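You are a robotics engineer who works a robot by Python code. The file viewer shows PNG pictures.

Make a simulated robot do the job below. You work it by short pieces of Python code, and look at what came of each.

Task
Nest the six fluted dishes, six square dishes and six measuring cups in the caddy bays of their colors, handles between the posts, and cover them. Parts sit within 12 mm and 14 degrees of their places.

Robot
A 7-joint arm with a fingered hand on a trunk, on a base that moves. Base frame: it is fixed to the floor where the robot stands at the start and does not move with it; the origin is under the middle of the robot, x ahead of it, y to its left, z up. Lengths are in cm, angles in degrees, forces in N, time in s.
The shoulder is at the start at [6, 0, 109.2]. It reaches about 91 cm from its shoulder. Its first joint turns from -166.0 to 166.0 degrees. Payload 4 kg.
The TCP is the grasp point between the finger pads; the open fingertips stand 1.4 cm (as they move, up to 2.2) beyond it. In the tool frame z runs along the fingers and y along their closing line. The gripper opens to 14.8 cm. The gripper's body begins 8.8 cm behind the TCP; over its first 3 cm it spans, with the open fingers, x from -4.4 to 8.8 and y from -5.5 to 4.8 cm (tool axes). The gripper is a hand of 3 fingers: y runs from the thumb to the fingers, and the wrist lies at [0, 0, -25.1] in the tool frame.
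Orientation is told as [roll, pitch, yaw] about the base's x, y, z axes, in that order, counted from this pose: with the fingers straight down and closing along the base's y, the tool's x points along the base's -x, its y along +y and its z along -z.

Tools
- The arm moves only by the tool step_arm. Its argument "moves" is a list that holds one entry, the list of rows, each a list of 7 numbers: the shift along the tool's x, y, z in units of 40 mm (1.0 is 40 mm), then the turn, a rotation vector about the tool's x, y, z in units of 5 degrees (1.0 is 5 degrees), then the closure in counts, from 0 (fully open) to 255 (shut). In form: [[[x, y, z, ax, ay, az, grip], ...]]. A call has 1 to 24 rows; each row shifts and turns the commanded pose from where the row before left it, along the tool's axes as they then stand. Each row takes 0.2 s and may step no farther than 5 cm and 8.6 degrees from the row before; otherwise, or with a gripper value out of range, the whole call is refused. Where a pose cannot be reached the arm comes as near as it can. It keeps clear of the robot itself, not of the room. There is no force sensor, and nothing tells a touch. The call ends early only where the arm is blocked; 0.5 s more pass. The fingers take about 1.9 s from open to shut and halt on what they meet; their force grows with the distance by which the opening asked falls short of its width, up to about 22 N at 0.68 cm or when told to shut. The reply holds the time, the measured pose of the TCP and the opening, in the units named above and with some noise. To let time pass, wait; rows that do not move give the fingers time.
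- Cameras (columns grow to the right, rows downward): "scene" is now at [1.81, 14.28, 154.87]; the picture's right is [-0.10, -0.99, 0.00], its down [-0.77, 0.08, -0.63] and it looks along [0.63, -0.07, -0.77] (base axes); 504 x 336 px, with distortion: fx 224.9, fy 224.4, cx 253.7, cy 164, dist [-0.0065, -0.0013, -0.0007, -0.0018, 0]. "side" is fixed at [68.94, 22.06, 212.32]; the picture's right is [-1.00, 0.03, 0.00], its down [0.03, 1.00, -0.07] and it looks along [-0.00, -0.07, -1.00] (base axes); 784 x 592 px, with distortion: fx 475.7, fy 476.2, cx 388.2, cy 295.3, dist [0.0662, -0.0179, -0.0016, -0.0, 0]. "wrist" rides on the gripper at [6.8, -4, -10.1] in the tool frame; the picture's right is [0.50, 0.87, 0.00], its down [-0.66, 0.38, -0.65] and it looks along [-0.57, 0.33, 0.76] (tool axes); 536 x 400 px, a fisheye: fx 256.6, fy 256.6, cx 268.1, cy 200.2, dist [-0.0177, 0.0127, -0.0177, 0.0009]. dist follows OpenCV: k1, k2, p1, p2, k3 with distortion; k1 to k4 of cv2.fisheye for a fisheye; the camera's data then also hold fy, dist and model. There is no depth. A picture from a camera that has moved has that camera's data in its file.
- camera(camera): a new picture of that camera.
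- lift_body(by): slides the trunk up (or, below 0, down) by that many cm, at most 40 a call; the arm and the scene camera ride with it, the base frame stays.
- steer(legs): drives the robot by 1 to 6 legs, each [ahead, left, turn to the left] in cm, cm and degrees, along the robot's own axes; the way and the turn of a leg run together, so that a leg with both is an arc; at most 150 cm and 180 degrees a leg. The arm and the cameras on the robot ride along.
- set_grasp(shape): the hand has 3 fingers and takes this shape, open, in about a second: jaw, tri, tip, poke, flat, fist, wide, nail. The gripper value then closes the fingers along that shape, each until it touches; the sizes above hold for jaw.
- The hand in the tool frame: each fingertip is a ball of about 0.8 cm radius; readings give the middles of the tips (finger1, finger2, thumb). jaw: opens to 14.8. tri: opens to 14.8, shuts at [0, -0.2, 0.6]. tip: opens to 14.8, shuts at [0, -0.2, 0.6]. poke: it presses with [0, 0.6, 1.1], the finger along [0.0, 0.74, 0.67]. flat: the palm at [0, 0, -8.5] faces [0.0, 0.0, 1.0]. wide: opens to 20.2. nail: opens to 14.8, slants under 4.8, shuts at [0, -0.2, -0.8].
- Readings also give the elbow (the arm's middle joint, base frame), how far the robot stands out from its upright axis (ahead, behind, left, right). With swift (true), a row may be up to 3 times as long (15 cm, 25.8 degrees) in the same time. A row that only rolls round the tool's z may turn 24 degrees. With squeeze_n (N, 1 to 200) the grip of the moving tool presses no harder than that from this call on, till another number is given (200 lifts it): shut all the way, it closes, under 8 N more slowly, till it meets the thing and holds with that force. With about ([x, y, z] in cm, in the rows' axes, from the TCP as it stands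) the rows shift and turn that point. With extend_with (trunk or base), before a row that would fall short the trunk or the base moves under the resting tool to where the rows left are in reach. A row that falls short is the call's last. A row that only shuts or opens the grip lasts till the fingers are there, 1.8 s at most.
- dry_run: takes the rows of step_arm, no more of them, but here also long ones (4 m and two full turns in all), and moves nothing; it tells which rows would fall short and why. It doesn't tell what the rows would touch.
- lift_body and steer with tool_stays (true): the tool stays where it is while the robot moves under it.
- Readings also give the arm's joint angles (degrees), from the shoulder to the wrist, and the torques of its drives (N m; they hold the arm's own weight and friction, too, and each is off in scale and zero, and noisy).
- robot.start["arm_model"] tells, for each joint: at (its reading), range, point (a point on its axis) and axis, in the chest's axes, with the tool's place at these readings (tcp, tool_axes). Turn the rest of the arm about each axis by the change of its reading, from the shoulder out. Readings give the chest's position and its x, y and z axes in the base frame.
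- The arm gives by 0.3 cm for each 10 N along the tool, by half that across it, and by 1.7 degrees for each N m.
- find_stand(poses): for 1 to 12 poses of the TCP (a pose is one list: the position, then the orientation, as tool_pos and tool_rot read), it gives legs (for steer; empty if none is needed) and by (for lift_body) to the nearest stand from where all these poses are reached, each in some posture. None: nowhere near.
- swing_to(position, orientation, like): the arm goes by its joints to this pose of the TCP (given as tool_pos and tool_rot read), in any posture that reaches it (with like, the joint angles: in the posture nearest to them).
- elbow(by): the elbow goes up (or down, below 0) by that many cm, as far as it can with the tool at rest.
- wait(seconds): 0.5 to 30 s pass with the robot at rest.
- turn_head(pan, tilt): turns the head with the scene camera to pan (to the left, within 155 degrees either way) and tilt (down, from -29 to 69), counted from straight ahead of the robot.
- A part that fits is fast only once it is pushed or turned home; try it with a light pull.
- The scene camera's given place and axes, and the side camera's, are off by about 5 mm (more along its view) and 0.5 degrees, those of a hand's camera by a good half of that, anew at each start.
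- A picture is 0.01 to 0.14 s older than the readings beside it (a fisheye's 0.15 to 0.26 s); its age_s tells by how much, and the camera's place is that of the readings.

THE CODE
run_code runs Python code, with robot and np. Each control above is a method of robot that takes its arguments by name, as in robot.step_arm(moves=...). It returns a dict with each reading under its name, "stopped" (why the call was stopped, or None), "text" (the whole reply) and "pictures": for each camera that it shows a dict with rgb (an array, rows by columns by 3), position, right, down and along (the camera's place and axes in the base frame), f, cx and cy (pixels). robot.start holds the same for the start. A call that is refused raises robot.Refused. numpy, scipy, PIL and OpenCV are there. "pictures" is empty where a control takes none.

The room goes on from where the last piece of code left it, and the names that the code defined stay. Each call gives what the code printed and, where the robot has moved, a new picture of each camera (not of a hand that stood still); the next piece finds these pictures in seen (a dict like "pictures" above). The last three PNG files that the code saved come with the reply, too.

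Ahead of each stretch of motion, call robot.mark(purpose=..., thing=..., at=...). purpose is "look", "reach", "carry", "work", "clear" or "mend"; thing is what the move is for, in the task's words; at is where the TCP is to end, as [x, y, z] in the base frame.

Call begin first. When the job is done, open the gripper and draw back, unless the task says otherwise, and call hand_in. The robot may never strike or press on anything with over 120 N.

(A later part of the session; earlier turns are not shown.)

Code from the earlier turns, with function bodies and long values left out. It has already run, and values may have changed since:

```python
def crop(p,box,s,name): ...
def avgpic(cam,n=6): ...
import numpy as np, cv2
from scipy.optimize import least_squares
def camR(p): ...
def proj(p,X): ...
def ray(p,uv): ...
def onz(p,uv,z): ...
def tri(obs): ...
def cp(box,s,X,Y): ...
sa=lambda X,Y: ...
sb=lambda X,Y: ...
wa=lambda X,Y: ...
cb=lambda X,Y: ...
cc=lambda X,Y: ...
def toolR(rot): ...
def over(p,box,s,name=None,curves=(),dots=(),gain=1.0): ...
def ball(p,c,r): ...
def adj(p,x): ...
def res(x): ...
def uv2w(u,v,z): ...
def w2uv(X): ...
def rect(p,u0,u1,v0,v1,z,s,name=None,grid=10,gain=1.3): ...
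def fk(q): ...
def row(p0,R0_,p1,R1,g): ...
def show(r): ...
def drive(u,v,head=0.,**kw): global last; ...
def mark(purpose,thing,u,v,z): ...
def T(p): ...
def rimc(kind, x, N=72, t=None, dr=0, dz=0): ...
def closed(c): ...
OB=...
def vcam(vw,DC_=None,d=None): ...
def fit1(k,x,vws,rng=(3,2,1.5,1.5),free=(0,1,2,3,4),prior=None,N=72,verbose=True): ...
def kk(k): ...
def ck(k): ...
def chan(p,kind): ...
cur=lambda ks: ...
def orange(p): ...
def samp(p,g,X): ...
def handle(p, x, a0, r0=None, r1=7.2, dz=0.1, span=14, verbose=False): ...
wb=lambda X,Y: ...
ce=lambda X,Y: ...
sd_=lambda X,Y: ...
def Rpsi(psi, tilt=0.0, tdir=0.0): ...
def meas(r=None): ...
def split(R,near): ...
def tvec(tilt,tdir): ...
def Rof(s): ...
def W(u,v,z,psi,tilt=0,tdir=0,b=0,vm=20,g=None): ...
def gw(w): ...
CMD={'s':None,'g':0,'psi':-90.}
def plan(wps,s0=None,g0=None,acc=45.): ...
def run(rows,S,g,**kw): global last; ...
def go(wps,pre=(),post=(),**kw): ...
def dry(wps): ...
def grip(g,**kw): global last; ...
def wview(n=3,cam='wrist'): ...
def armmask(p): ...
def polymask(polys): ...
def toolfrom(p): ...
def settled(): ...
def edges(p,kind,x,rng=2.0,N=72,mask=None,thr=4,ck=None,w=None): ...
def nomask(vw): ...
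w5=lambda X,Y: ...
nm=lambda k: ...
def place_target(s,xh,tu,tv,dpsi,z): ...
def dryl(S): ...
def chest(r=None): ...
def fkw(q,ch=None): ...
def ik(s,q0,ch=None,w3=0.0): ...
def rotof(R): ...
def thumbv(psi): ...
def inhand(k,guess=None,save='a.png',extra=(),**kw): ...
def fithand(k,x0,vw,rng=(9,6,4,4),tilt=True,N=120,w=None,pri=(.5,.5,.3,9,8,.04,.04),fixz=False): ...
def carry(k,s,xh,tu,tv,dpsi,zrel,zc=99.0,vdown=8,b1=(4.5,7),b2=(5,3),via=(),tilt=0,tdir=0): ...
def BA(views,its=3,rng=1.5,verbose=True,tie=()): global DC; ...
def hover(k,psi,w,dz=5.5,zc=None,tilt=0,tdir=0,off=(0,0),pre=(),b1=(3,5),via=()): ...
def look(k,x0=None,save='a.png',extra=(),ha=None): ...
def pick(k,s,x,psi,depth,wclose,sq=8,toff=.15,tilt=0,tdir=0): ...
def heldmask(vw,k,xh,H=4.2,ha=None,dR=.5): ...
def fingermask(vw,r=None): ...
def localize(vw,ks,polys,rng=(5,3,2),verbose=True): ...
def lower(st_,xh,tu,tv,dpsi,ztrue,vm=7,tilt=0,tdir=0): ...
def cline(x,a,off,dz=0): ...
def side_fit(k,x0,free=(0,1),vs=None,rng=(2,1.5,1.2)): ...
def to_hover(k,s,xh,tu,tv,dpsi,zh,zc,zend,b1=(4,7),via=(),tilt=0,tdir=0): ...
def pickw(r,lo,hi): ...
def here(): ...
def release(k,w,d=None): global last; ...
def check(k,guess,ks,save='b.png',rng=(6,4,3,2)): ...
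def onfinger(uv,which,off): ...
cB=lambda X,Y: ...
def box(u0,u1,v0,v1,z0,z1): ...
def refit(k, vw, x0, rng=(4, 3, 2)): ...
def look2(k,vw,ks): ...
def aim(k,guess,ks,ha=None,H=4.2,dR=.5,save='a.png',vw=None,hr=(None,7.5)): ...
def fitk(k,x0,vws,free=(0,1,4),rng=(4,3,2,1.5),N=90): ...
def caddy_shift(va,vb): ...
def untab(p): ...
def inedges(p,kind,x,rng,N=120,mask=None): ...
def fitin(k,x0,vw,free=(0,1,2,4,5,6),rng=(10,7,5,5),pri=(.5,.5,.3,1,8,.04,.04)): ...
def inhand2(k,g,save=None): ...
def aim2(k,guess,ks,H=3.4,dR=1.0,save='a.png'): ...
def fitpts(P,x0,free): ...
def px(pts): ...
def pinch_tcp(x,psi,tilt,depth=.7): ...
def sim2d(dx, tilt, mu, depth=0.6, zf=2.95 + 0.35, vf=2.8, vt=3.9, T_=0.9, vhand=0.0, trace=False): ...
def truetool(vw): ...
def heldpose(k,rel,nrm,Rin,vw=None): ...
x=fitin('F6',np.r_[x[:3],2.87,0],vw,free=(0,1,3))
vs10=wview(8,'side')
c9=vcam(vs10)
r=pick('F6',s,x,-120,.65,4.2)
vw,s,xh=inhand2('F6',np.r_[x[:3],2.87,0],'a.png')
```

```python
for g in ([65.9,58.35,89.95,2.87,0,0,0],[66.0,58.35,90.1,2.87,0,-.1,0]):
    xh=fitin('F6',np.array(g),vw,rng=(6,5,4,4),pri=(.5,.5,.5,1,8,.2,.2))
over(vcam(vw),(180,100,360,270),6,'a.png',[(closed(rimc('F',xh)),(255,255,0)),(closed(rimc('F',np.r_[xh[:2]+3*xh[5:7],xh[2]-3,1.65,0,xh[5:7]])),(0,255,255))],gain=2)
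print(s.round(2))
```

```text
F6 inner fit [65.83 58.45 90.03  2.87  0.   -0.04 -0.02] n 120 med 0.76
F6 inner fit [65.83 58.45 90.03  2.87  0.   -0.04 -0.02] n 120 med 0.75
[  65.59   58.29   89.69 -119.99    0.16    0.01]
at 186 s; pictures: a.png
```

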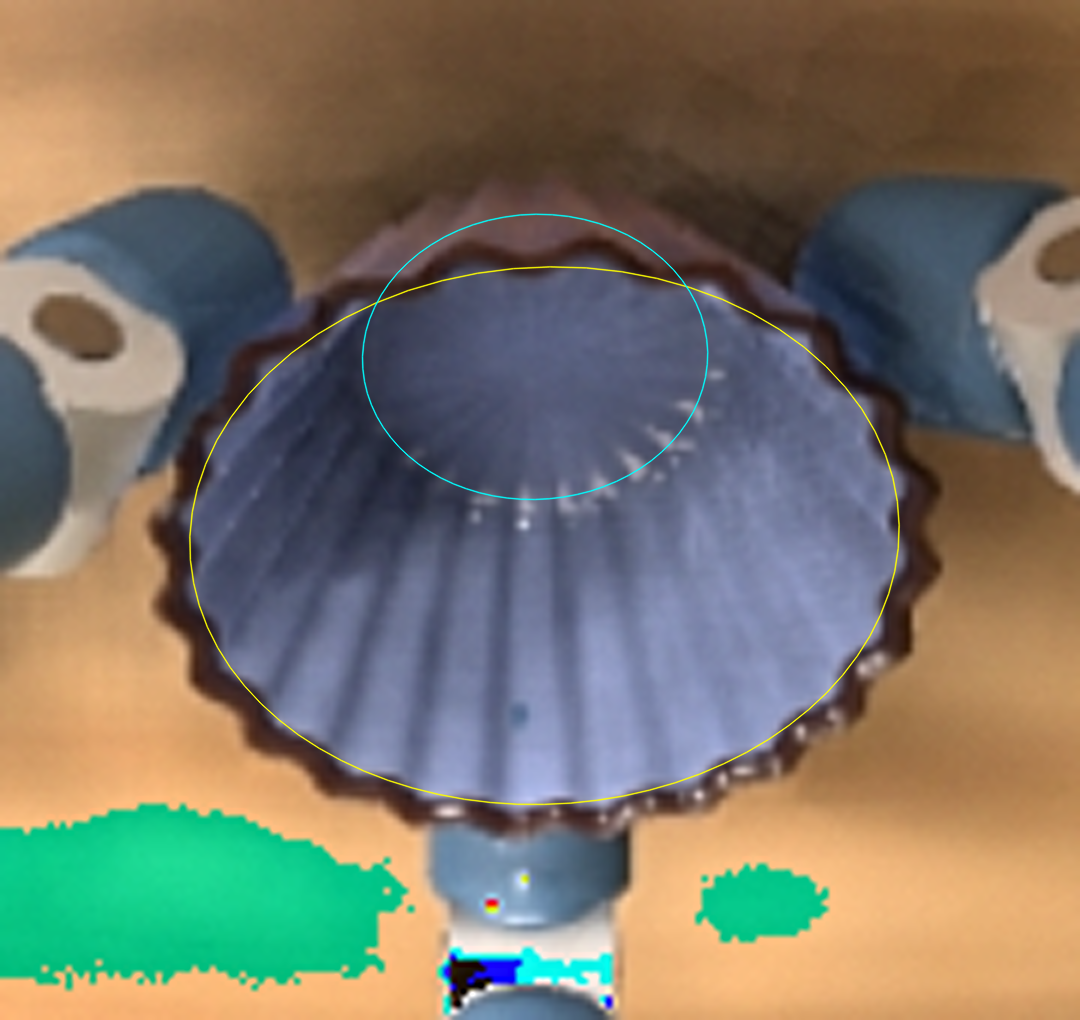

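```python
t_,Rh=truetool(vw); rel6=Rh.T@(xh[:3]-t_); n6=np.r_[-xh[5],-xh[6],1]; n6=Rh.T@n6/np.linalg.norm(n6); print(rel6.round(2))
wps=carry('F6',s,xh,51.4,53.8,0,94.2,zc=96.4,b1=(3.5,5),b2=(3.5,1.0))
go(wps)
vw=wview(4)
vw,xh,relb,nb=heldpose('F6',rel6,n6,2.87,vw)
xo=xh.copy(); xo[3]+=.25
localize(vw,['F1b','F2b','S1b','S3b','S5'],fingermask(vw)+heldmask(vw,'F6',xo,3.1,None,1.3))
vw,xh,relb,nb=heldpose('F6',rel6,n6,2.87,vw)
over(vcam(vw),(60,0,420,290),3.2,'a.png',cur(['F1b','F2b','F3b','F4b','F5b','S1b','S3b','S5'])+[(closed(rimc('F',xh)),(255,255,0))],gain=1.5)
```

```text
[-0.12  0.26 -0.35]
t=188.4 stop: None tcp uvz [51.09 53.51] 94.09 psi -120.0 tilt 0.1 w 4.76 tips [[2.87, 1.58, 0.58], [-2.68, 1.58, 0.49], [0.0, -2.98, 0.57]]
   q [-37.9, 17.9, -32.6, 138.1, 20.8, 28.1, -72.0] elb [32.8 56.2] 146.08 base [15.32 49.49] -0.1 chest z 114.94 tq [0.24, -8.15, -0.73, -3.72, 0.06, -0.13, -0.03]
   rows 8 err [-0.08 -0.13 -0.11 -0.01  0.04 -0.14]
F6 inner fit [51.31 53.74 94.65  2.87  0.   -0.04 -0.02] n 120 med 0.75
   rel [-0.11  0.24 -0.44] n [-0.023  0.037 -0.999] tcp [51.1  53.58 94.21]
   loc [('F1b', 27), ('F2b', 29), ('S1b', 19), ('S3b', 50), ('S5', 86)] shift [-0.33  0.2   0.08] [ 0.08 -0.24  0.1 ] med 0.33
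F6 inner fit [50.99 53.99 94.73  2.87  0.   -0.04 -0.02] n 119 med 0.75
   rel [-0.1   0.29 -0.44] n [-0.022  0.035 -0.999] tcp [50.76 53.78 94.29]
at 188 s; pictures: scene, wrist, side, a.png
```

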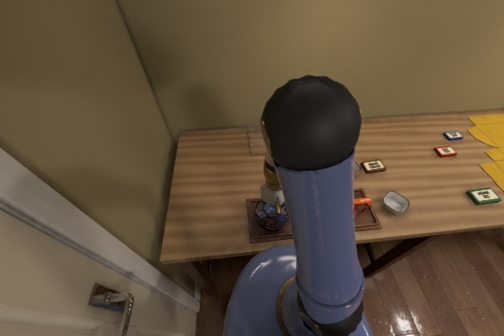

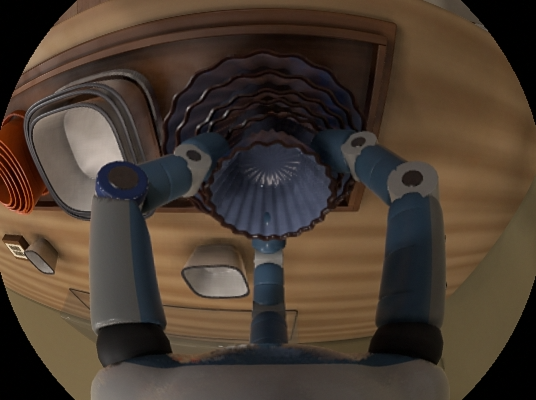

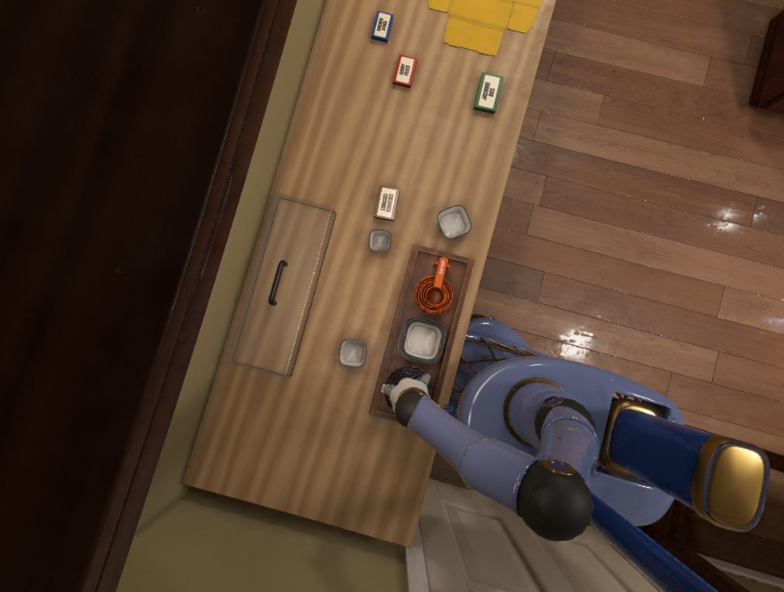

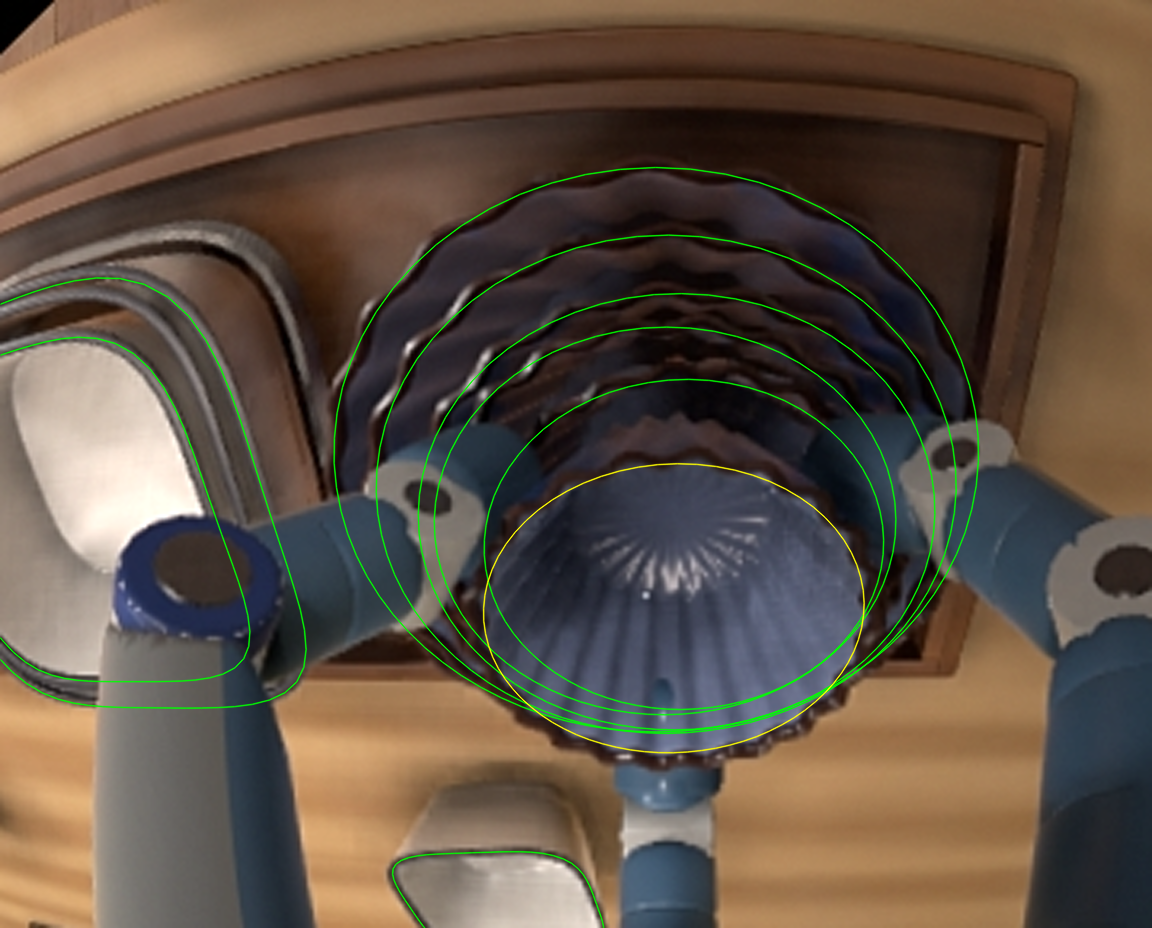

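```python
c=CMD['s'].copy(); cF=c.copy(); xh0=xh.copy()
mark('mend',nm('F5'),c[0]-.8,c[1]-1.05,c[2]-.15)
go([W(c[0]-.82,c[1]-1.05,c[2]-.17,c[3],vm=3)])
vw=wview(5)
vw,xh,relb,nb=heldpose('F6',relb,nb,2.87,vw)
xo=xh.copy(); xo[3]+=.25
localize(vw,['F1b','F2b','S1b','S3b','S5'],fingermask(vw)+heldmask(vw,'F6',xo,3.1,None,1.3))
vw,xh,relb,nb=heldpose('F6',relb,nb,2.87,vw)
over(vcam(vw),(150,30,390,250),5,'a.png',cur(['F1b','F2b','F3b','F4b','F5b']),gain=2.6)
over(vcam(vw),(150,30,390,250),5,'b.png',[],gain=2.9)
```

```text
t=189.4 stop: None tcp uvz [50.36 52.56] 93.88 psi -120.0 tilt 0.2 w 4.76 tips [[2.87, 1.58, 0.58], [-2.68, 1.58, 0.49], [0.0, -2.98, 0.57]]
   q [-36.2, 17.2, -32.6, 139.9, 20.9, 26.9, -74.1] elb [33.1 55.5] 146.32 base [15.32 49.49] -0.1 chest z 114.94 tq [0.37, -8.38, -1.23, -3.14, -0.1, 0.03, 0.0]
   rows 3 err [ 0.01 -0.03 -0.15 -0.01  0.12 -0.19]
F6 inner fit [50.59 52.86 94.36  2.87  0.   -0.04 -0.02] n 120 med 0.75
   rel [-0.11  0.24 -0.44] n [-0.022  0.037 -0.999] tcp [50.38 52.71 93.92]
   loc [('F1b', 32), ('F2b', 34), ('S1b', 27), ('S3b', 41), ('S5', 65)] shift [-0.39  0.17  0.09] [ 0.12 -0.09  0.1 ] med 0.29
F6 inner fit [50.22 53.05 94.47  2.87  0.   -0.04 -0.02] n 120 med 0.75
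   rel [-0.11  0.26 -0.46] n [-0.021  0.037 -0.999] tcp [49.99 52.88 94.01]
at 189 s; pictures: scene, wrist, side, a.png, b.png
```

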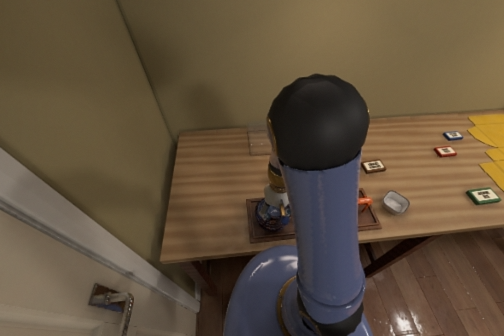

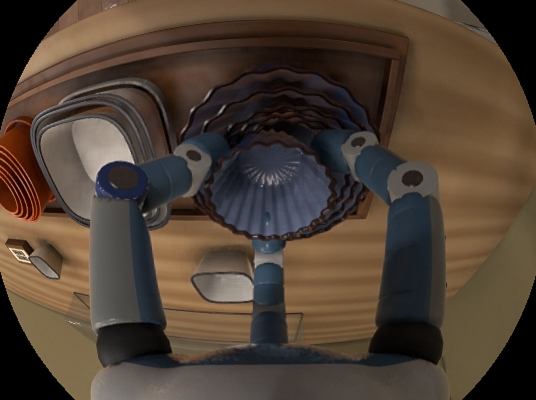

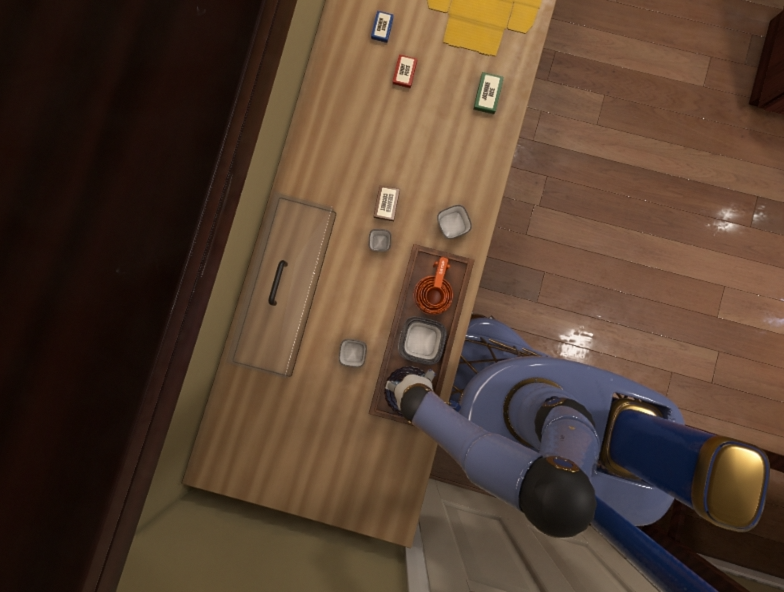

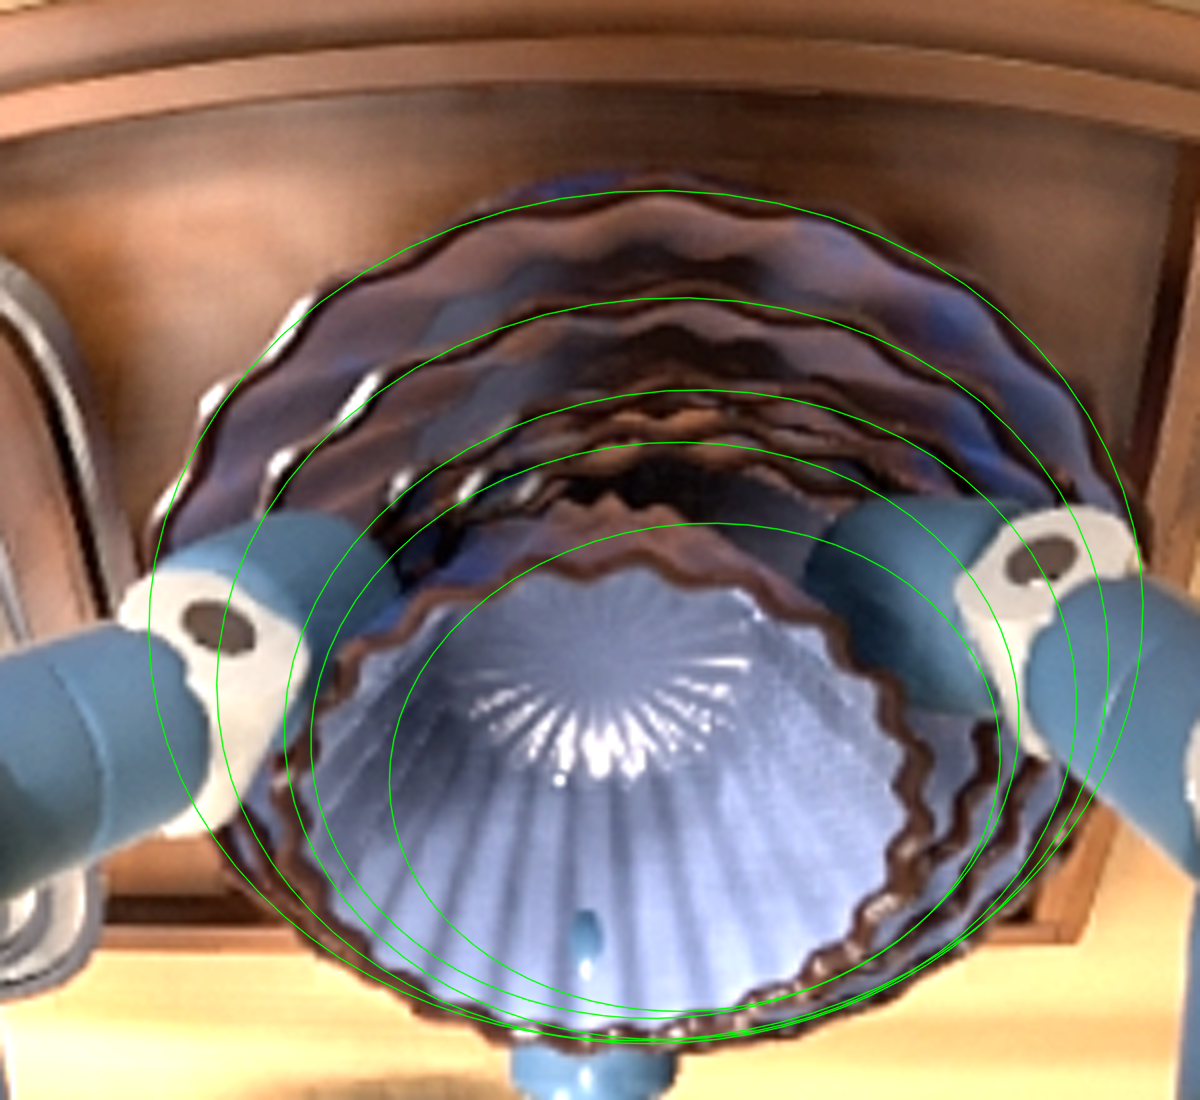

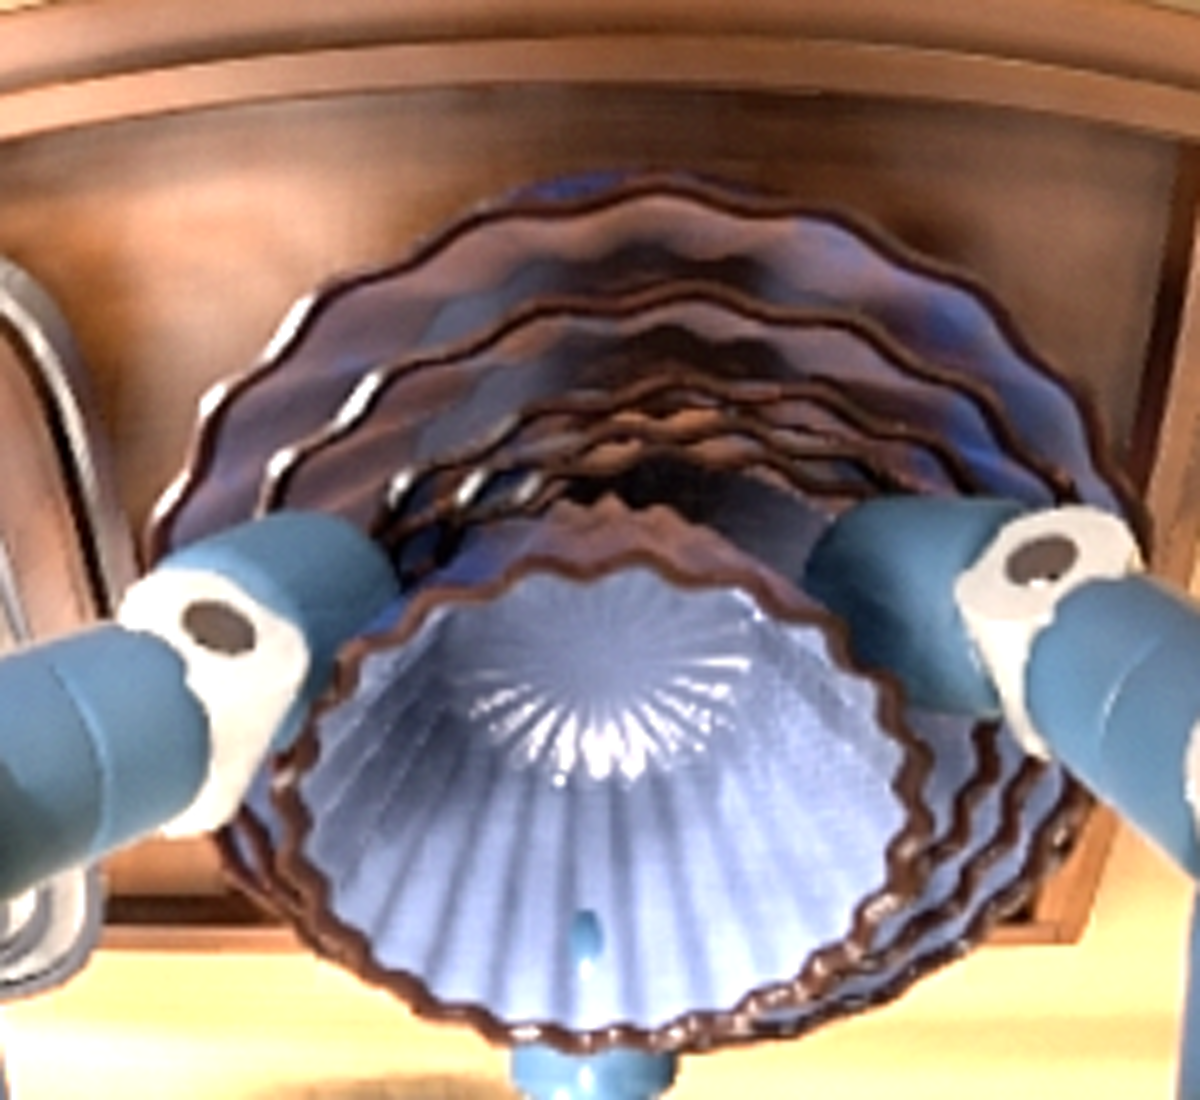

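```python
c=vcam(vw)
def px(pts): return np.array(pts,float)/5+[150,30]-.4
F5p=px([(470,520),(540,490),(600,470),(660,452),(720,462),(780,472),(830,495),(988,740),(975,800),(950,840)])
F4p=px([(480,480),(560,460),(620,432),(700,425),(790,450),(860,468),(1030,775),(1005,830),(970,875)])
F3p=px([(400,490),(470,450),(540,410),(620,395),(690,382),(760,398),(850,405),(930,450),(1075,810),(1040,865),(990,915)])
for k,P in [('F3b',F3p),('F4b',F4p),('F5b',F5p)]:
    x,r=fitpts(P,OB[k],[0,1]); print(k,x.round(2),round(r,2)); OB[k][:2]=x[:2]
tg=OB['F5b'][:2]+np.array([.0,.02]); d=tg-xh[:2]; print(d)
```

```text
F3b [51.54 54.24 91.7   4.82  0.    0.    0.  ] 1.27
F4b [51.35 54.04 91.92  4.22  0.    0.    0.  ] 1.09
F5b [51.   53.95 92.1   3.64  0.    0.    0.  ] 0.9
[0.77975694 0.92372387]
at 189 s; pictures: none, as the robot has not moved
```

```python
c=CMD['s'].copy(); mark('carry',nm('F6'),c[0]+.85,c[1]+.85,c[2])
go([W(c[0]+.85,c[1]+.85,c[2]+.1,c[3],vm=4)])
release('F6',7.2)
vw=wview(4)
localize(vw,['F1b','F2b','S1b','S3b','S5'],fingermask(vw))
xb=fitin('F6',np.array([51.1,53.9,92.3,2.87,0]),vw,free=(0,1,2,5,6),pri=(.5,.5,.5,1,8,.2,.2),rng=(7,5,5,4))
over(vcam(vw),(150,30,390,250),5,'a.png',[(closed(rimc('F',xb)),(255,255,0))],gain=2.2)
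```

```text
t=190.2 stop: None tcp uvz [51.12 53.41] 94.02 psi -120.0 tilt 0.1 w 4.76 tips [[2.87, 1.58, 0.58], [-2.68, 1.58, 0.49], [0.0, -2.98, 0.57]]
   q [-37.2, 18.2, -32.2, 137.9, 20.8, 28.0, -72.4] elb [33. 56.] 145.98 base [15.32 49.49] -0.1 chest z 114.94 tq [0.11, -8.53, -0.61, -3.8, 0.11, -0.14, -0.03]
   rows 2 err [-0.08 -0.03 -0.11 -0.01 -0.04  0.14]
t=191.9 stop: None tcp uvz [51.22 53.42] 94.04 psi -120.0 tilt 0.3 w 7.45 tips [[4.28, 2.51, 0.46], [-3.92, 2.28, 0.59], [-0.05, -4.4, 0.57]]
   q [-36.9, 18.1, -32.1, 137.9, 21.0, 28.1, -72.6] elb [33. 56.] 145.96 base [15.32 49.49] -0.1 chest z 114.94 tq [-0.18, -7.36, -0.3, -3.25, 0.09, -0.01, -0.01]
   rows 1 err [ 0.02 -0.02 -0.09 -0.01  0.27  0.07]
   loc [('F1b', 35), ('F2b', 29), ('S1b', 22), ('S3b', 50), ('S5', 78)] shift [-0.34  0.05 -0.08] [ 0.01 -0.22  0.11] med 0.32
F6 inner fit [49.93 54.34 94.41  2.87  0.   -0.19 -0.02] n 108 med 0.88
at 192 s; pictures: scene, wrist, side, a.png
```

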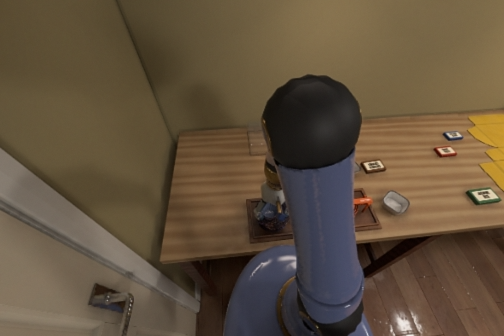

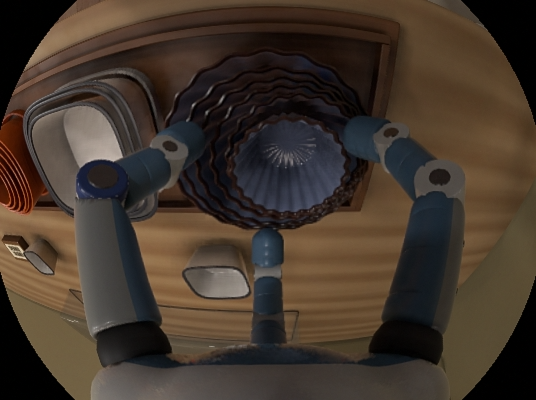

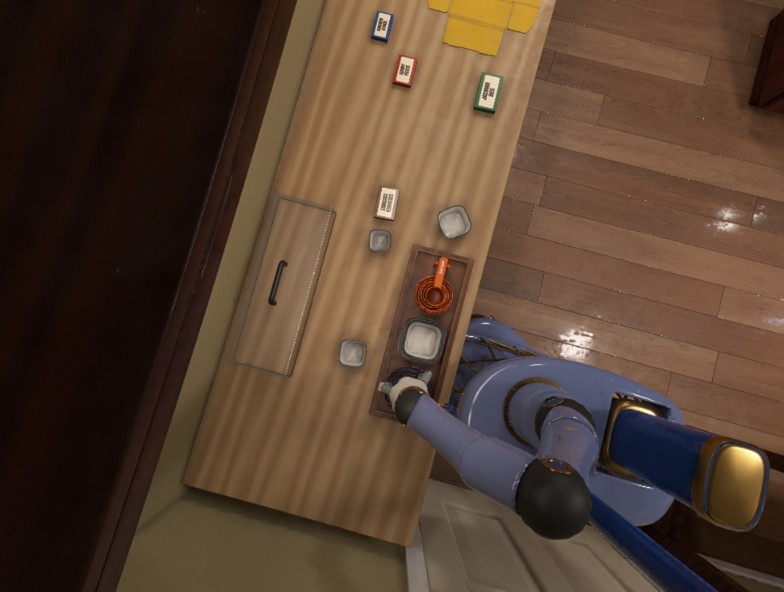

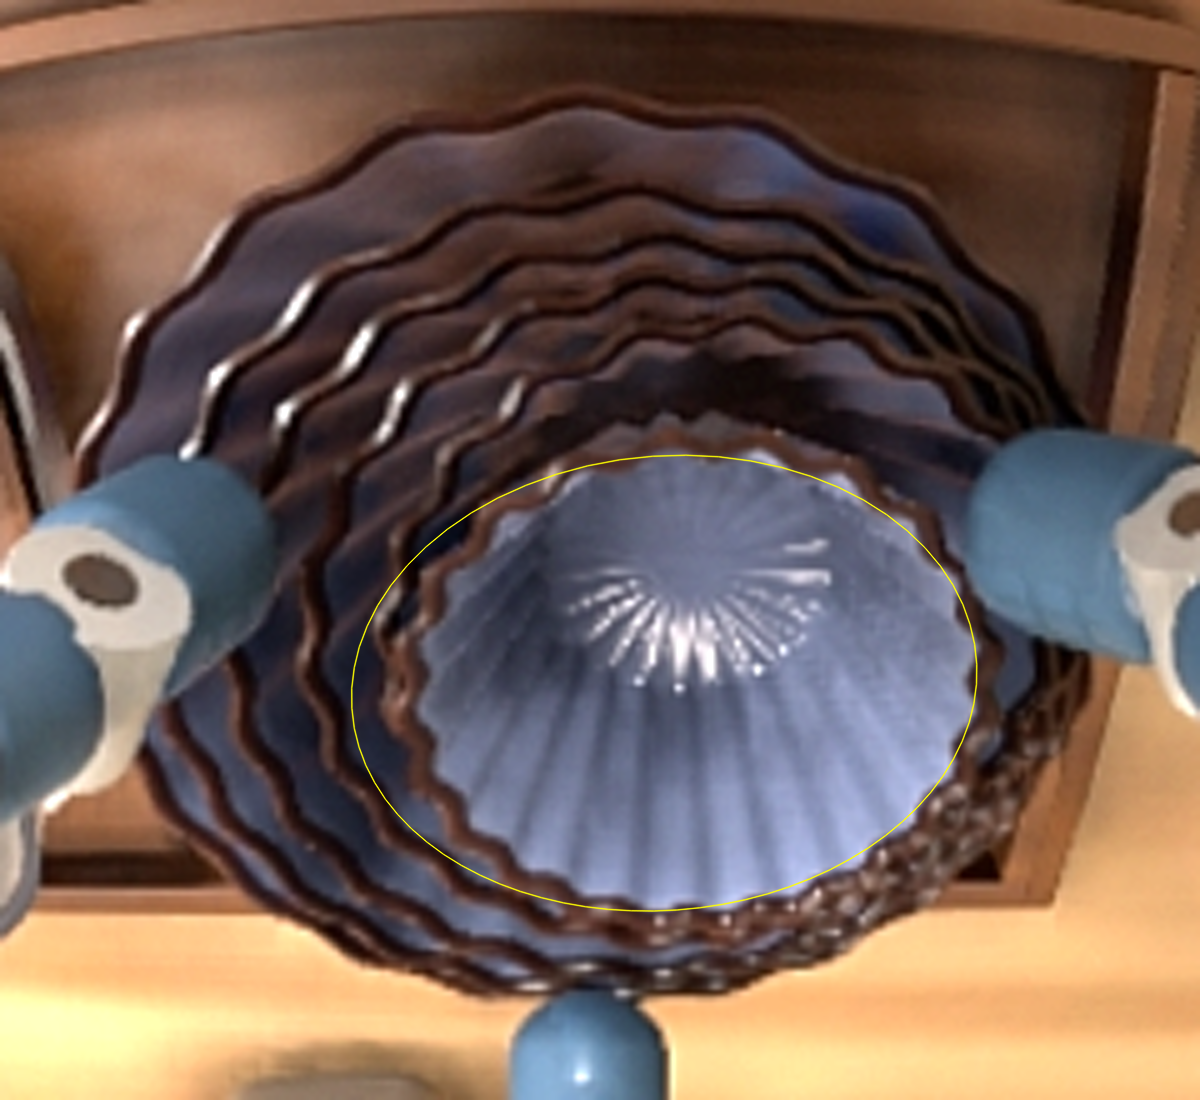

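```python
c=vcam(vw)
P1=px([(80,460),(120,370),(165,290),(230,220),(320,180),(400,135),(490,118),(590,98),(680,115),(770,125),(850,175),(930,205),(1020,300),(1075,410),(1085,700),(150,780),(200,850),(260,915)])
P2=px([(195,440),(225,370),(300,300),(380,255),(470,215),(560,205),(640,192),(730,208),(810,220),(880,260),(950,295),(170,720),(210,790),(250,860),(320,925)])
P3=px([(270,470),(300,395),(370,335),(450,295),(530,262),(600,252),(680,238),(760,248),(830,268),(900,290),(235,680),(255,760),(300,830),(370,895),(450,940)])
P4=px([(340,470),(395,400),(470,355),(530,315),(610,295),(690,282),(780,284),(860,305),(920,345),(310,580),(310,670),(335,770),(400,840),(480,900),(560,930)])
P5=px([(400,540),(440,470),(510,400),(570,365),(640,330),(740,322),(830,330),(900,365),(960,400),(385,630),(1040,680)])
P6=px([(430,590),(480,520),(550,475),(640,448),(740,440),(830,462),(900,505),(950,570),(985,660),(975,750),(935,820),(860,875),(770,915),(670,920),(570,895),(490,850),(435,780),(405,690)])
NEW={}
for k,P in [('F1b',P1),('F2b',P2),('F3b',P3),('F4b',P4),('F5b',P5),('F6b',P6)]:
    x0=OB[k] if k in OB else np.array([51.3,54.8,92.3,3.0,0])
    for free in ([0,1],[0,1,2],[0,1,2,5,6]):
        x,r=fitpts(P,x0,free); print(k,free,x.round(2),round(r,2))
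        if free==[0,1]: NEW[k]=x
over(c,(150,30,390,250),5,'a.png',[closed(rimc('F',NEW[k])) for k in NEW],gain=2.2)
```

```text
F1b [0, 1] [50.92 53.67 91.2   6.1   0.    0.    0.  ] 1.67
F1b [0, 1, 2] [50.89 53.69 91.44  6.1   0.    0.    0.  ] 1.29
F1b [0, 1, 2, 5, 6] [50.89 53.66 91.5   6.1   0.   -0.    0.02] 1.23
F2b [0, 1] [51.17 53.98 91.45  5.46  0.    0.    0.  ] 1.62
F2b [0, 1, 2] [51.09 54.09 91.85  5.46  0.    0.    0.  ] 1.09
F2b [0, 1, 2, 5, 6] [50.96 54.15 92.73  5.46  0.    0.01  0.16] 0.8
F3b [0, 1] [50.98 54.34 91.7   4.82  0.    0.    0.  ] 1.85
F3b [0, 1, 2] [50.82 54.49 92.24  4.82  0.    0.    0.  ] 0.95
F3b [0, 1, 2, 5, 6] [50.68 54.54 92.72  4.82  0.   -0.03  0.06] 0.87
F4b [0, 1] [50.74 54.7  91.92  4.22  0.    0.    0.  ] 1.62
F4b [0, 1, 2] [50.58 54.8  92.38  4.22  0.    0.    0.  ] 0.83
F4b [0, 1, 2, 5, 6] [50.57 54.8  92.42  4.22  0.   -0.    0.  ] 0.83
F5b [0, 1] [50.48 55.15 92.1   3.64  0.    0.    0.  ] 0.8
F5b [0, 1, 2] [50.42 55.14 92.33  3.64  0.    0.    0.  ] 0.56
F5b [0, 1, 2, 5, 6] [50.42 55.13 92.41  3.64  0.    0.03 -0.03] 0.51
F6b [0, 1] [51.1  54.88 92.3   3.    0.    0.    0.  ] 3.66
F6b [0, 1, 2] [50.65 54.79 93.15  3.    0.    0.    0.  ] 0.93
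F6b [0, 1, 2, 5, 6] [50.67 54.76 93.12  3.    0.   -0.    0.07] 0.45
at 192 s; pictures: a.png
```

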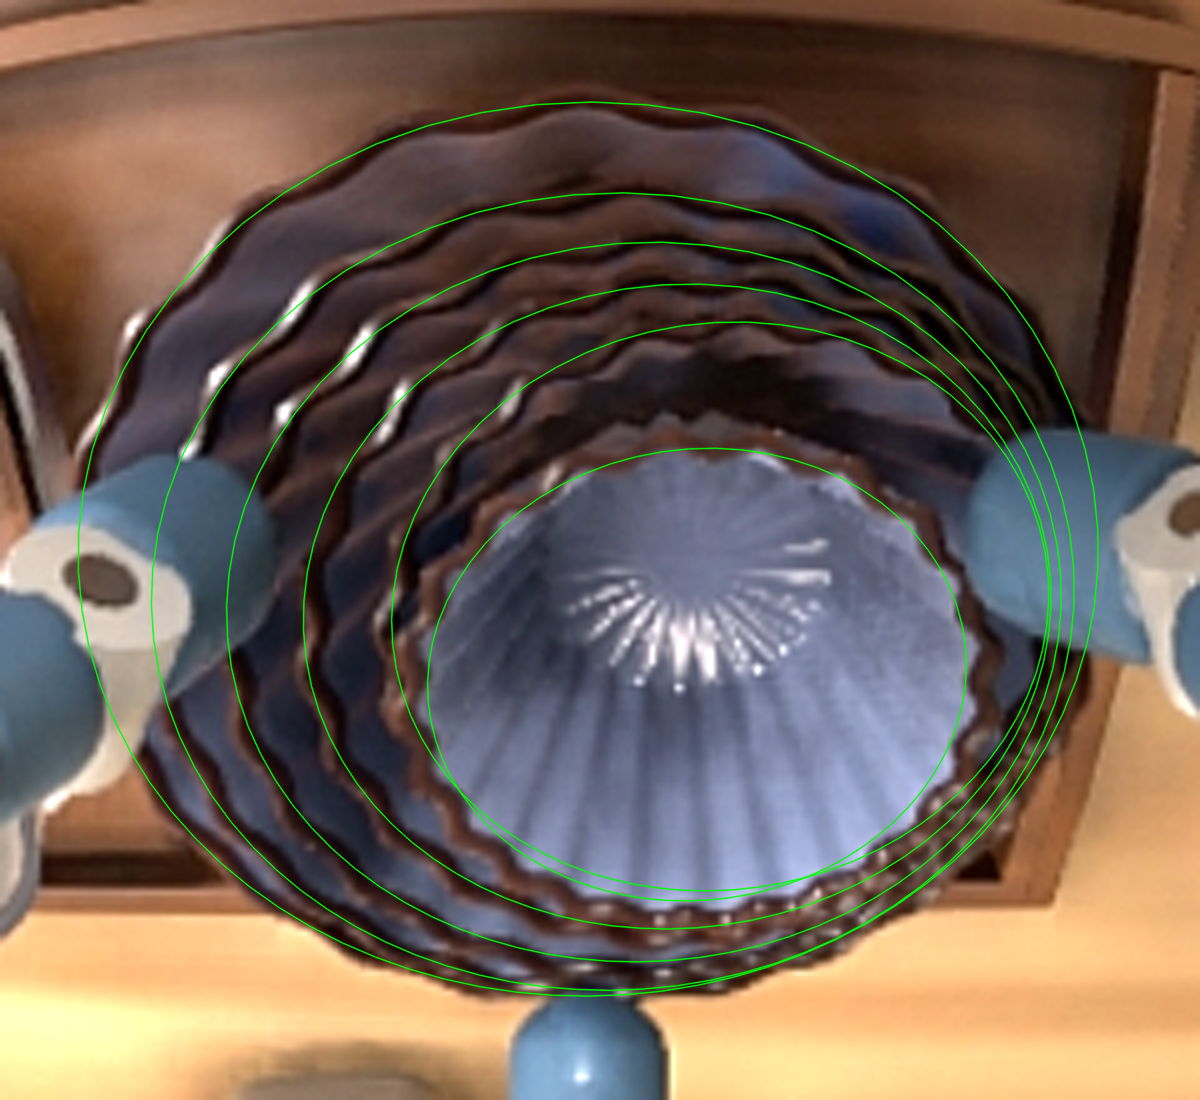

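```python
for k in ['F2b','F3b','F4b','F5b']: OB[k][:2]=NEW[k][:2]
c=CMD['s'].copy(); mark('mend',nm('F6'),c[0]+.5,c[1]-1.5,c[2])
go([W(c[0]+.5,c[1]-1.45,c[2],c[3],vm=2.5)])
vw=wview(5)
localize(vw,['F1b','S1b','S3b','S5'],fingermask(vw))
over(vcam(vw),(150,30,390,250),5,'a.png',cur(['F1b'])+[(closed(rimc('F',np.array([50.95,53.6,92.3,3.64,0]))),(255,255,0))],gain=2.3)
```

```text
t=193.2 stop: None tcp uvz [51.83 51.94] 94.14 psi -120.0 tilt 0.2 w 7.13 tips [[3.87, 2.18, 0.6], [-3.77, 2.3, 0.62], [-0.05, -4.4, 0.57]]
   q [-34.1, 18.3, -32.2, 137.3, 20.9, 28.6, -75.3] elb [33.2 55.4] 146.01 base [15.32 49.49] -0.1 chest z 114.94 tq [-0.33, -8.47, -1.31, -3.38, -0.15, -0.21, 0.07]
   rows 4 err [ 0.14 -0.05  0.01 -0.01  0.22 -0.01]
   loc [('F1b', 22), ('S1b', 22), ('S3b', 41), ('S5', 60)] shift [-0.06 -0.01 -0.22] [-0.08 -0.06  0.19] med 0.4
at 193 s; pictures: scene, wrist, side, a.png
```

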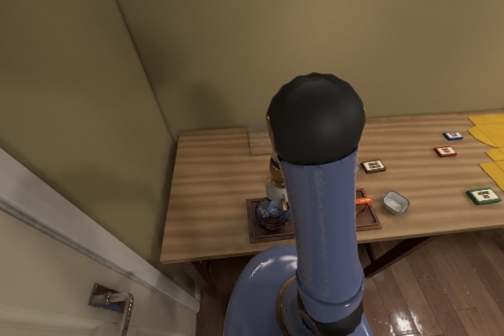

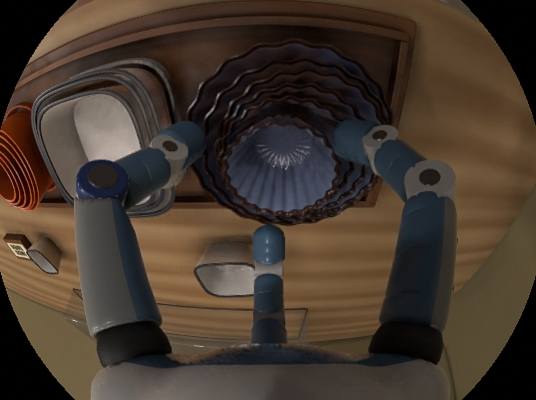

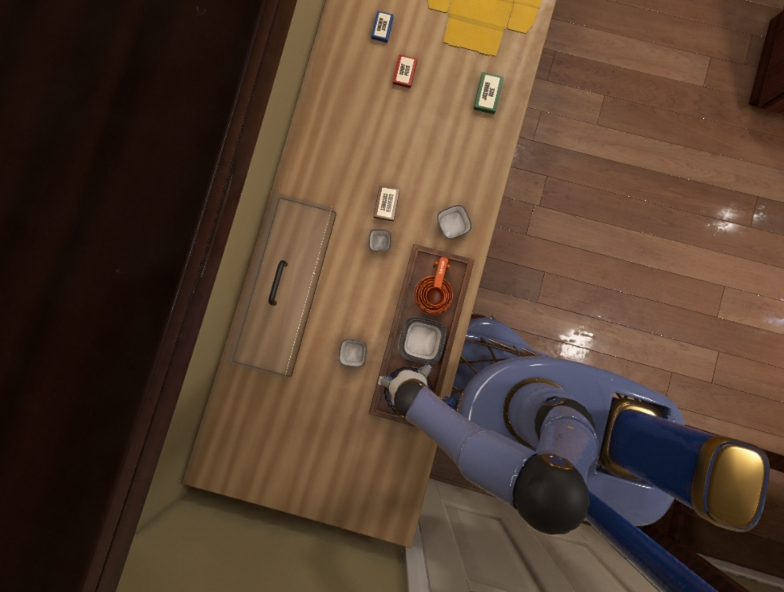

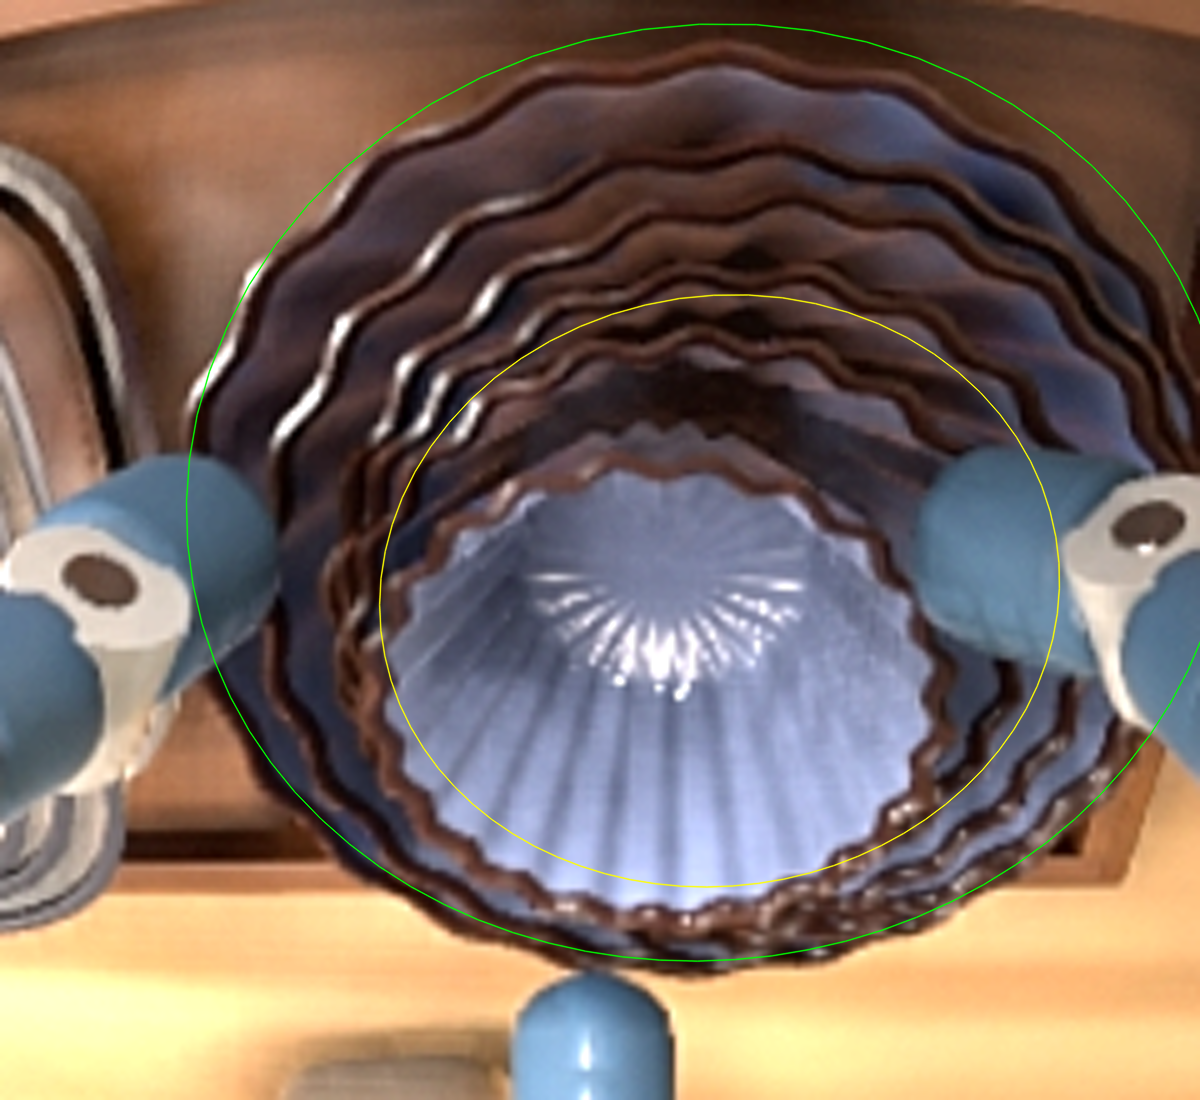

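```python
def localize(vw,ks,polys,rng=(5,3,2),verbose=True,init=(0,0,0)):
    m0=polymask(polys); m=lambda uv:m0(uv)&(np.hypot(uv[:,0]-268,uv[:,1]-200)<255); vw['d']=np.r_[camR(vw['p'])@np.array(init,float),0,0,0]
    for rg in rng:
        c=vcam(vw); E=[]
        for k in ks:
            d=np.linalg.norm(OB[k][:3]-c['position']); w=np.round(np.clip((.14 if kk(k)=='C' else .2)*256/d,1.5,4.5)*4)/4
            t,e,n=edges(c,kk(k),OB[k],rg,90,mask=m,ck=ck(k),w=w,thr=3)
            if len(t)>4: E.append((k,t,e,n,1.6 if k[0]=='F' else .8))
        def f(d):
            c=vcam(vw,d=d); r=[np.sum((proj(c,rimc(kk(k),OB[k],t=t))-e)*n,1)/sg for k,t,e,n,sg in E]
            r=np.concatenate(r); return np.r_[np.sign(r)*np.sqrt(np.log1p(r**2)),d/np.array([.25]*3+[.1]*3)]
        s_=least_squares(f,vw['d']); vw['d']=s_.x
    if verbose: print('   loc',[(e[0],len(e[1])) for e in E],'shift',(camR(vw['p']).T@vw['d'][:3]).round(2),vw['d'][3:].round(2),'med',np.median(np.abs(s_.fun)).round(2))
localize(vw,['F1b','S1b','S3b','S5'],fingermask(vw),init=(-.38,.15,0))
c=vcam(vw); print('true tcp',truetool(vw)[0].round(2))
P1=px([(200,420),(240,330),(290,250),(370,165),(460,122),(540,80),(640,75),(730,55),(820,75),(910,88),(1000,140),(1080,210),(1150,300),(230,700),(265,790),(340,860),(430,915)])
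P2=px([(280,450),(330,360),(380,290),(460,222),(550,195),(620,165),(700,160),(780,150),(860,172),(940,185),(1010,225),(1090,290),(1150,370),(275,640),(300,730),(340,810),(410,870)])
P3=px([(380,430),(415,360),(490,295),(570,255),(650,215),(730,212),(810,203),(890,225),(960,245),(1040,300),(1110,370),(1145,440),(340,560),(1115,740),(1070,810),(1010,870)])
P4=px([(420,420),(470,365),(540,315),(610,292),(690,272),(770,280),(850,285),(920,315),(990,370),(1040,430),(1070,700),(1035,780),(985,830),(920,880)])
P5=px([(465,420),(530,385),(600,352),(690,337),(770,345),(850,365),(920,410),(1010,680),(975,750)])
P6=px([(400,600),(440,535),(510,495),(590,470),(680,463),(770,482),(840,520),(895,575),(935,660),(930,750),(885,830),(820,880),(740,915),(650,920),(560,905),(480,870),(410,800),(375,700)])
for k,P in [('F1b',P1),('F2b',P2),('F3b',P3),('F4b',P4),('F5b',P5),('F6b',P6)]:
    x0=OB[k].copy() if k in OB else np.array([51.3,53.5,92.3,3.0,0]); x0[:2]=[51,53.6]
    for free in ([0,1],[0,1,2],[0,1,2,5,6]):
        x,r=fitpts(P,x0,free); print(k,free,x.round(2),round(r,2))
        if free==[0,1]: NEW[k]=x
over(c,(20,0,460,330),2.7,'a.png',cur(['F1b','S1b','S3b','S5','C6b']),gain=1.7)
```

```text
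loc [('F1b', 40), ('S1b', 29), ('S3b', 40), ('S5', 60)] shift [-0.46  0.16 -0.04] [ 0.05 -0.07  0.05] med 0.26
true tcp [51.36 52.29 94.21]
F1b [0, 1] [50.92 53.73 91.2   6.1   0.    0.    0.  ] 1.14
F1b [0, 1, 2] [50.92 53.75 91.26  6.1   0.    0.    0.  ] 1.12
F1b [0, 1, 2, 5, 6] [50.92 53.76 91.22  6.1   0.    0.02 -0.  ] 1.08
F2b [0, 1] [51.16 54.06 91.45  5.46  0.    0.    0.  ] 1.18
F2b [0, 1, 2] [51.14 54.07 91.57  5.46  0.    0.    0.  ] 1.12
F2b [0, 1, 2, 5, 6] [51.14 54.03 91.86  5.46  0.    0.02  0.09] 0.97
F3b [0, 1] [51.04 54.34 91.7   4.82  0.    0.    0.  ] 1.36
F3b [0, 1, 2] [51.   54.29 91.94  4.82  0.    0.    0.  ] 1.05
F3b [0, 1, 2, 5, 6] [51.06 54.31 91.75  4.82  0.    0.04  0.02] 0.82
F4b [0, 1] [51.11 53.93 91.92  4.22  0.    0.    0.  ] 1.44
F4b [0, 1, 2] [51.02 53.81 92.29  4.22  0.    0.    0.  ] 0.86
F4b [0, 1, 2, 5, 6] [51.11 53.85 92.08  4.22  0.    0.07 -0.01] 0.6
F5b [0, 1] [51.13 53.54 92.1   3.64  0.    0.    0.  ] 0.44
F5b [0, 1, 2] [51.12 53.53 92.13  3.64  0.    0.    0.  ] 0.43
F5b [0, 1, 2, 5, 6] [51.08 53.52 92.16  3.64  0.   -0.04  0.01] 0.41
F6b [0, 1] [51.8 53.1 92.3  3.   0.   0.   0. ] 2.48
F6b [0, 1, 2] [51.49 53.06 92.87  3.    0.    0.    0.  ] 1.0
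F6b [0, 1, 2, 5, 6] [51.46 53.03 92.92  3.    0.   -0.02  0.07] 0.36
at 193 s; pictures: a.png
```

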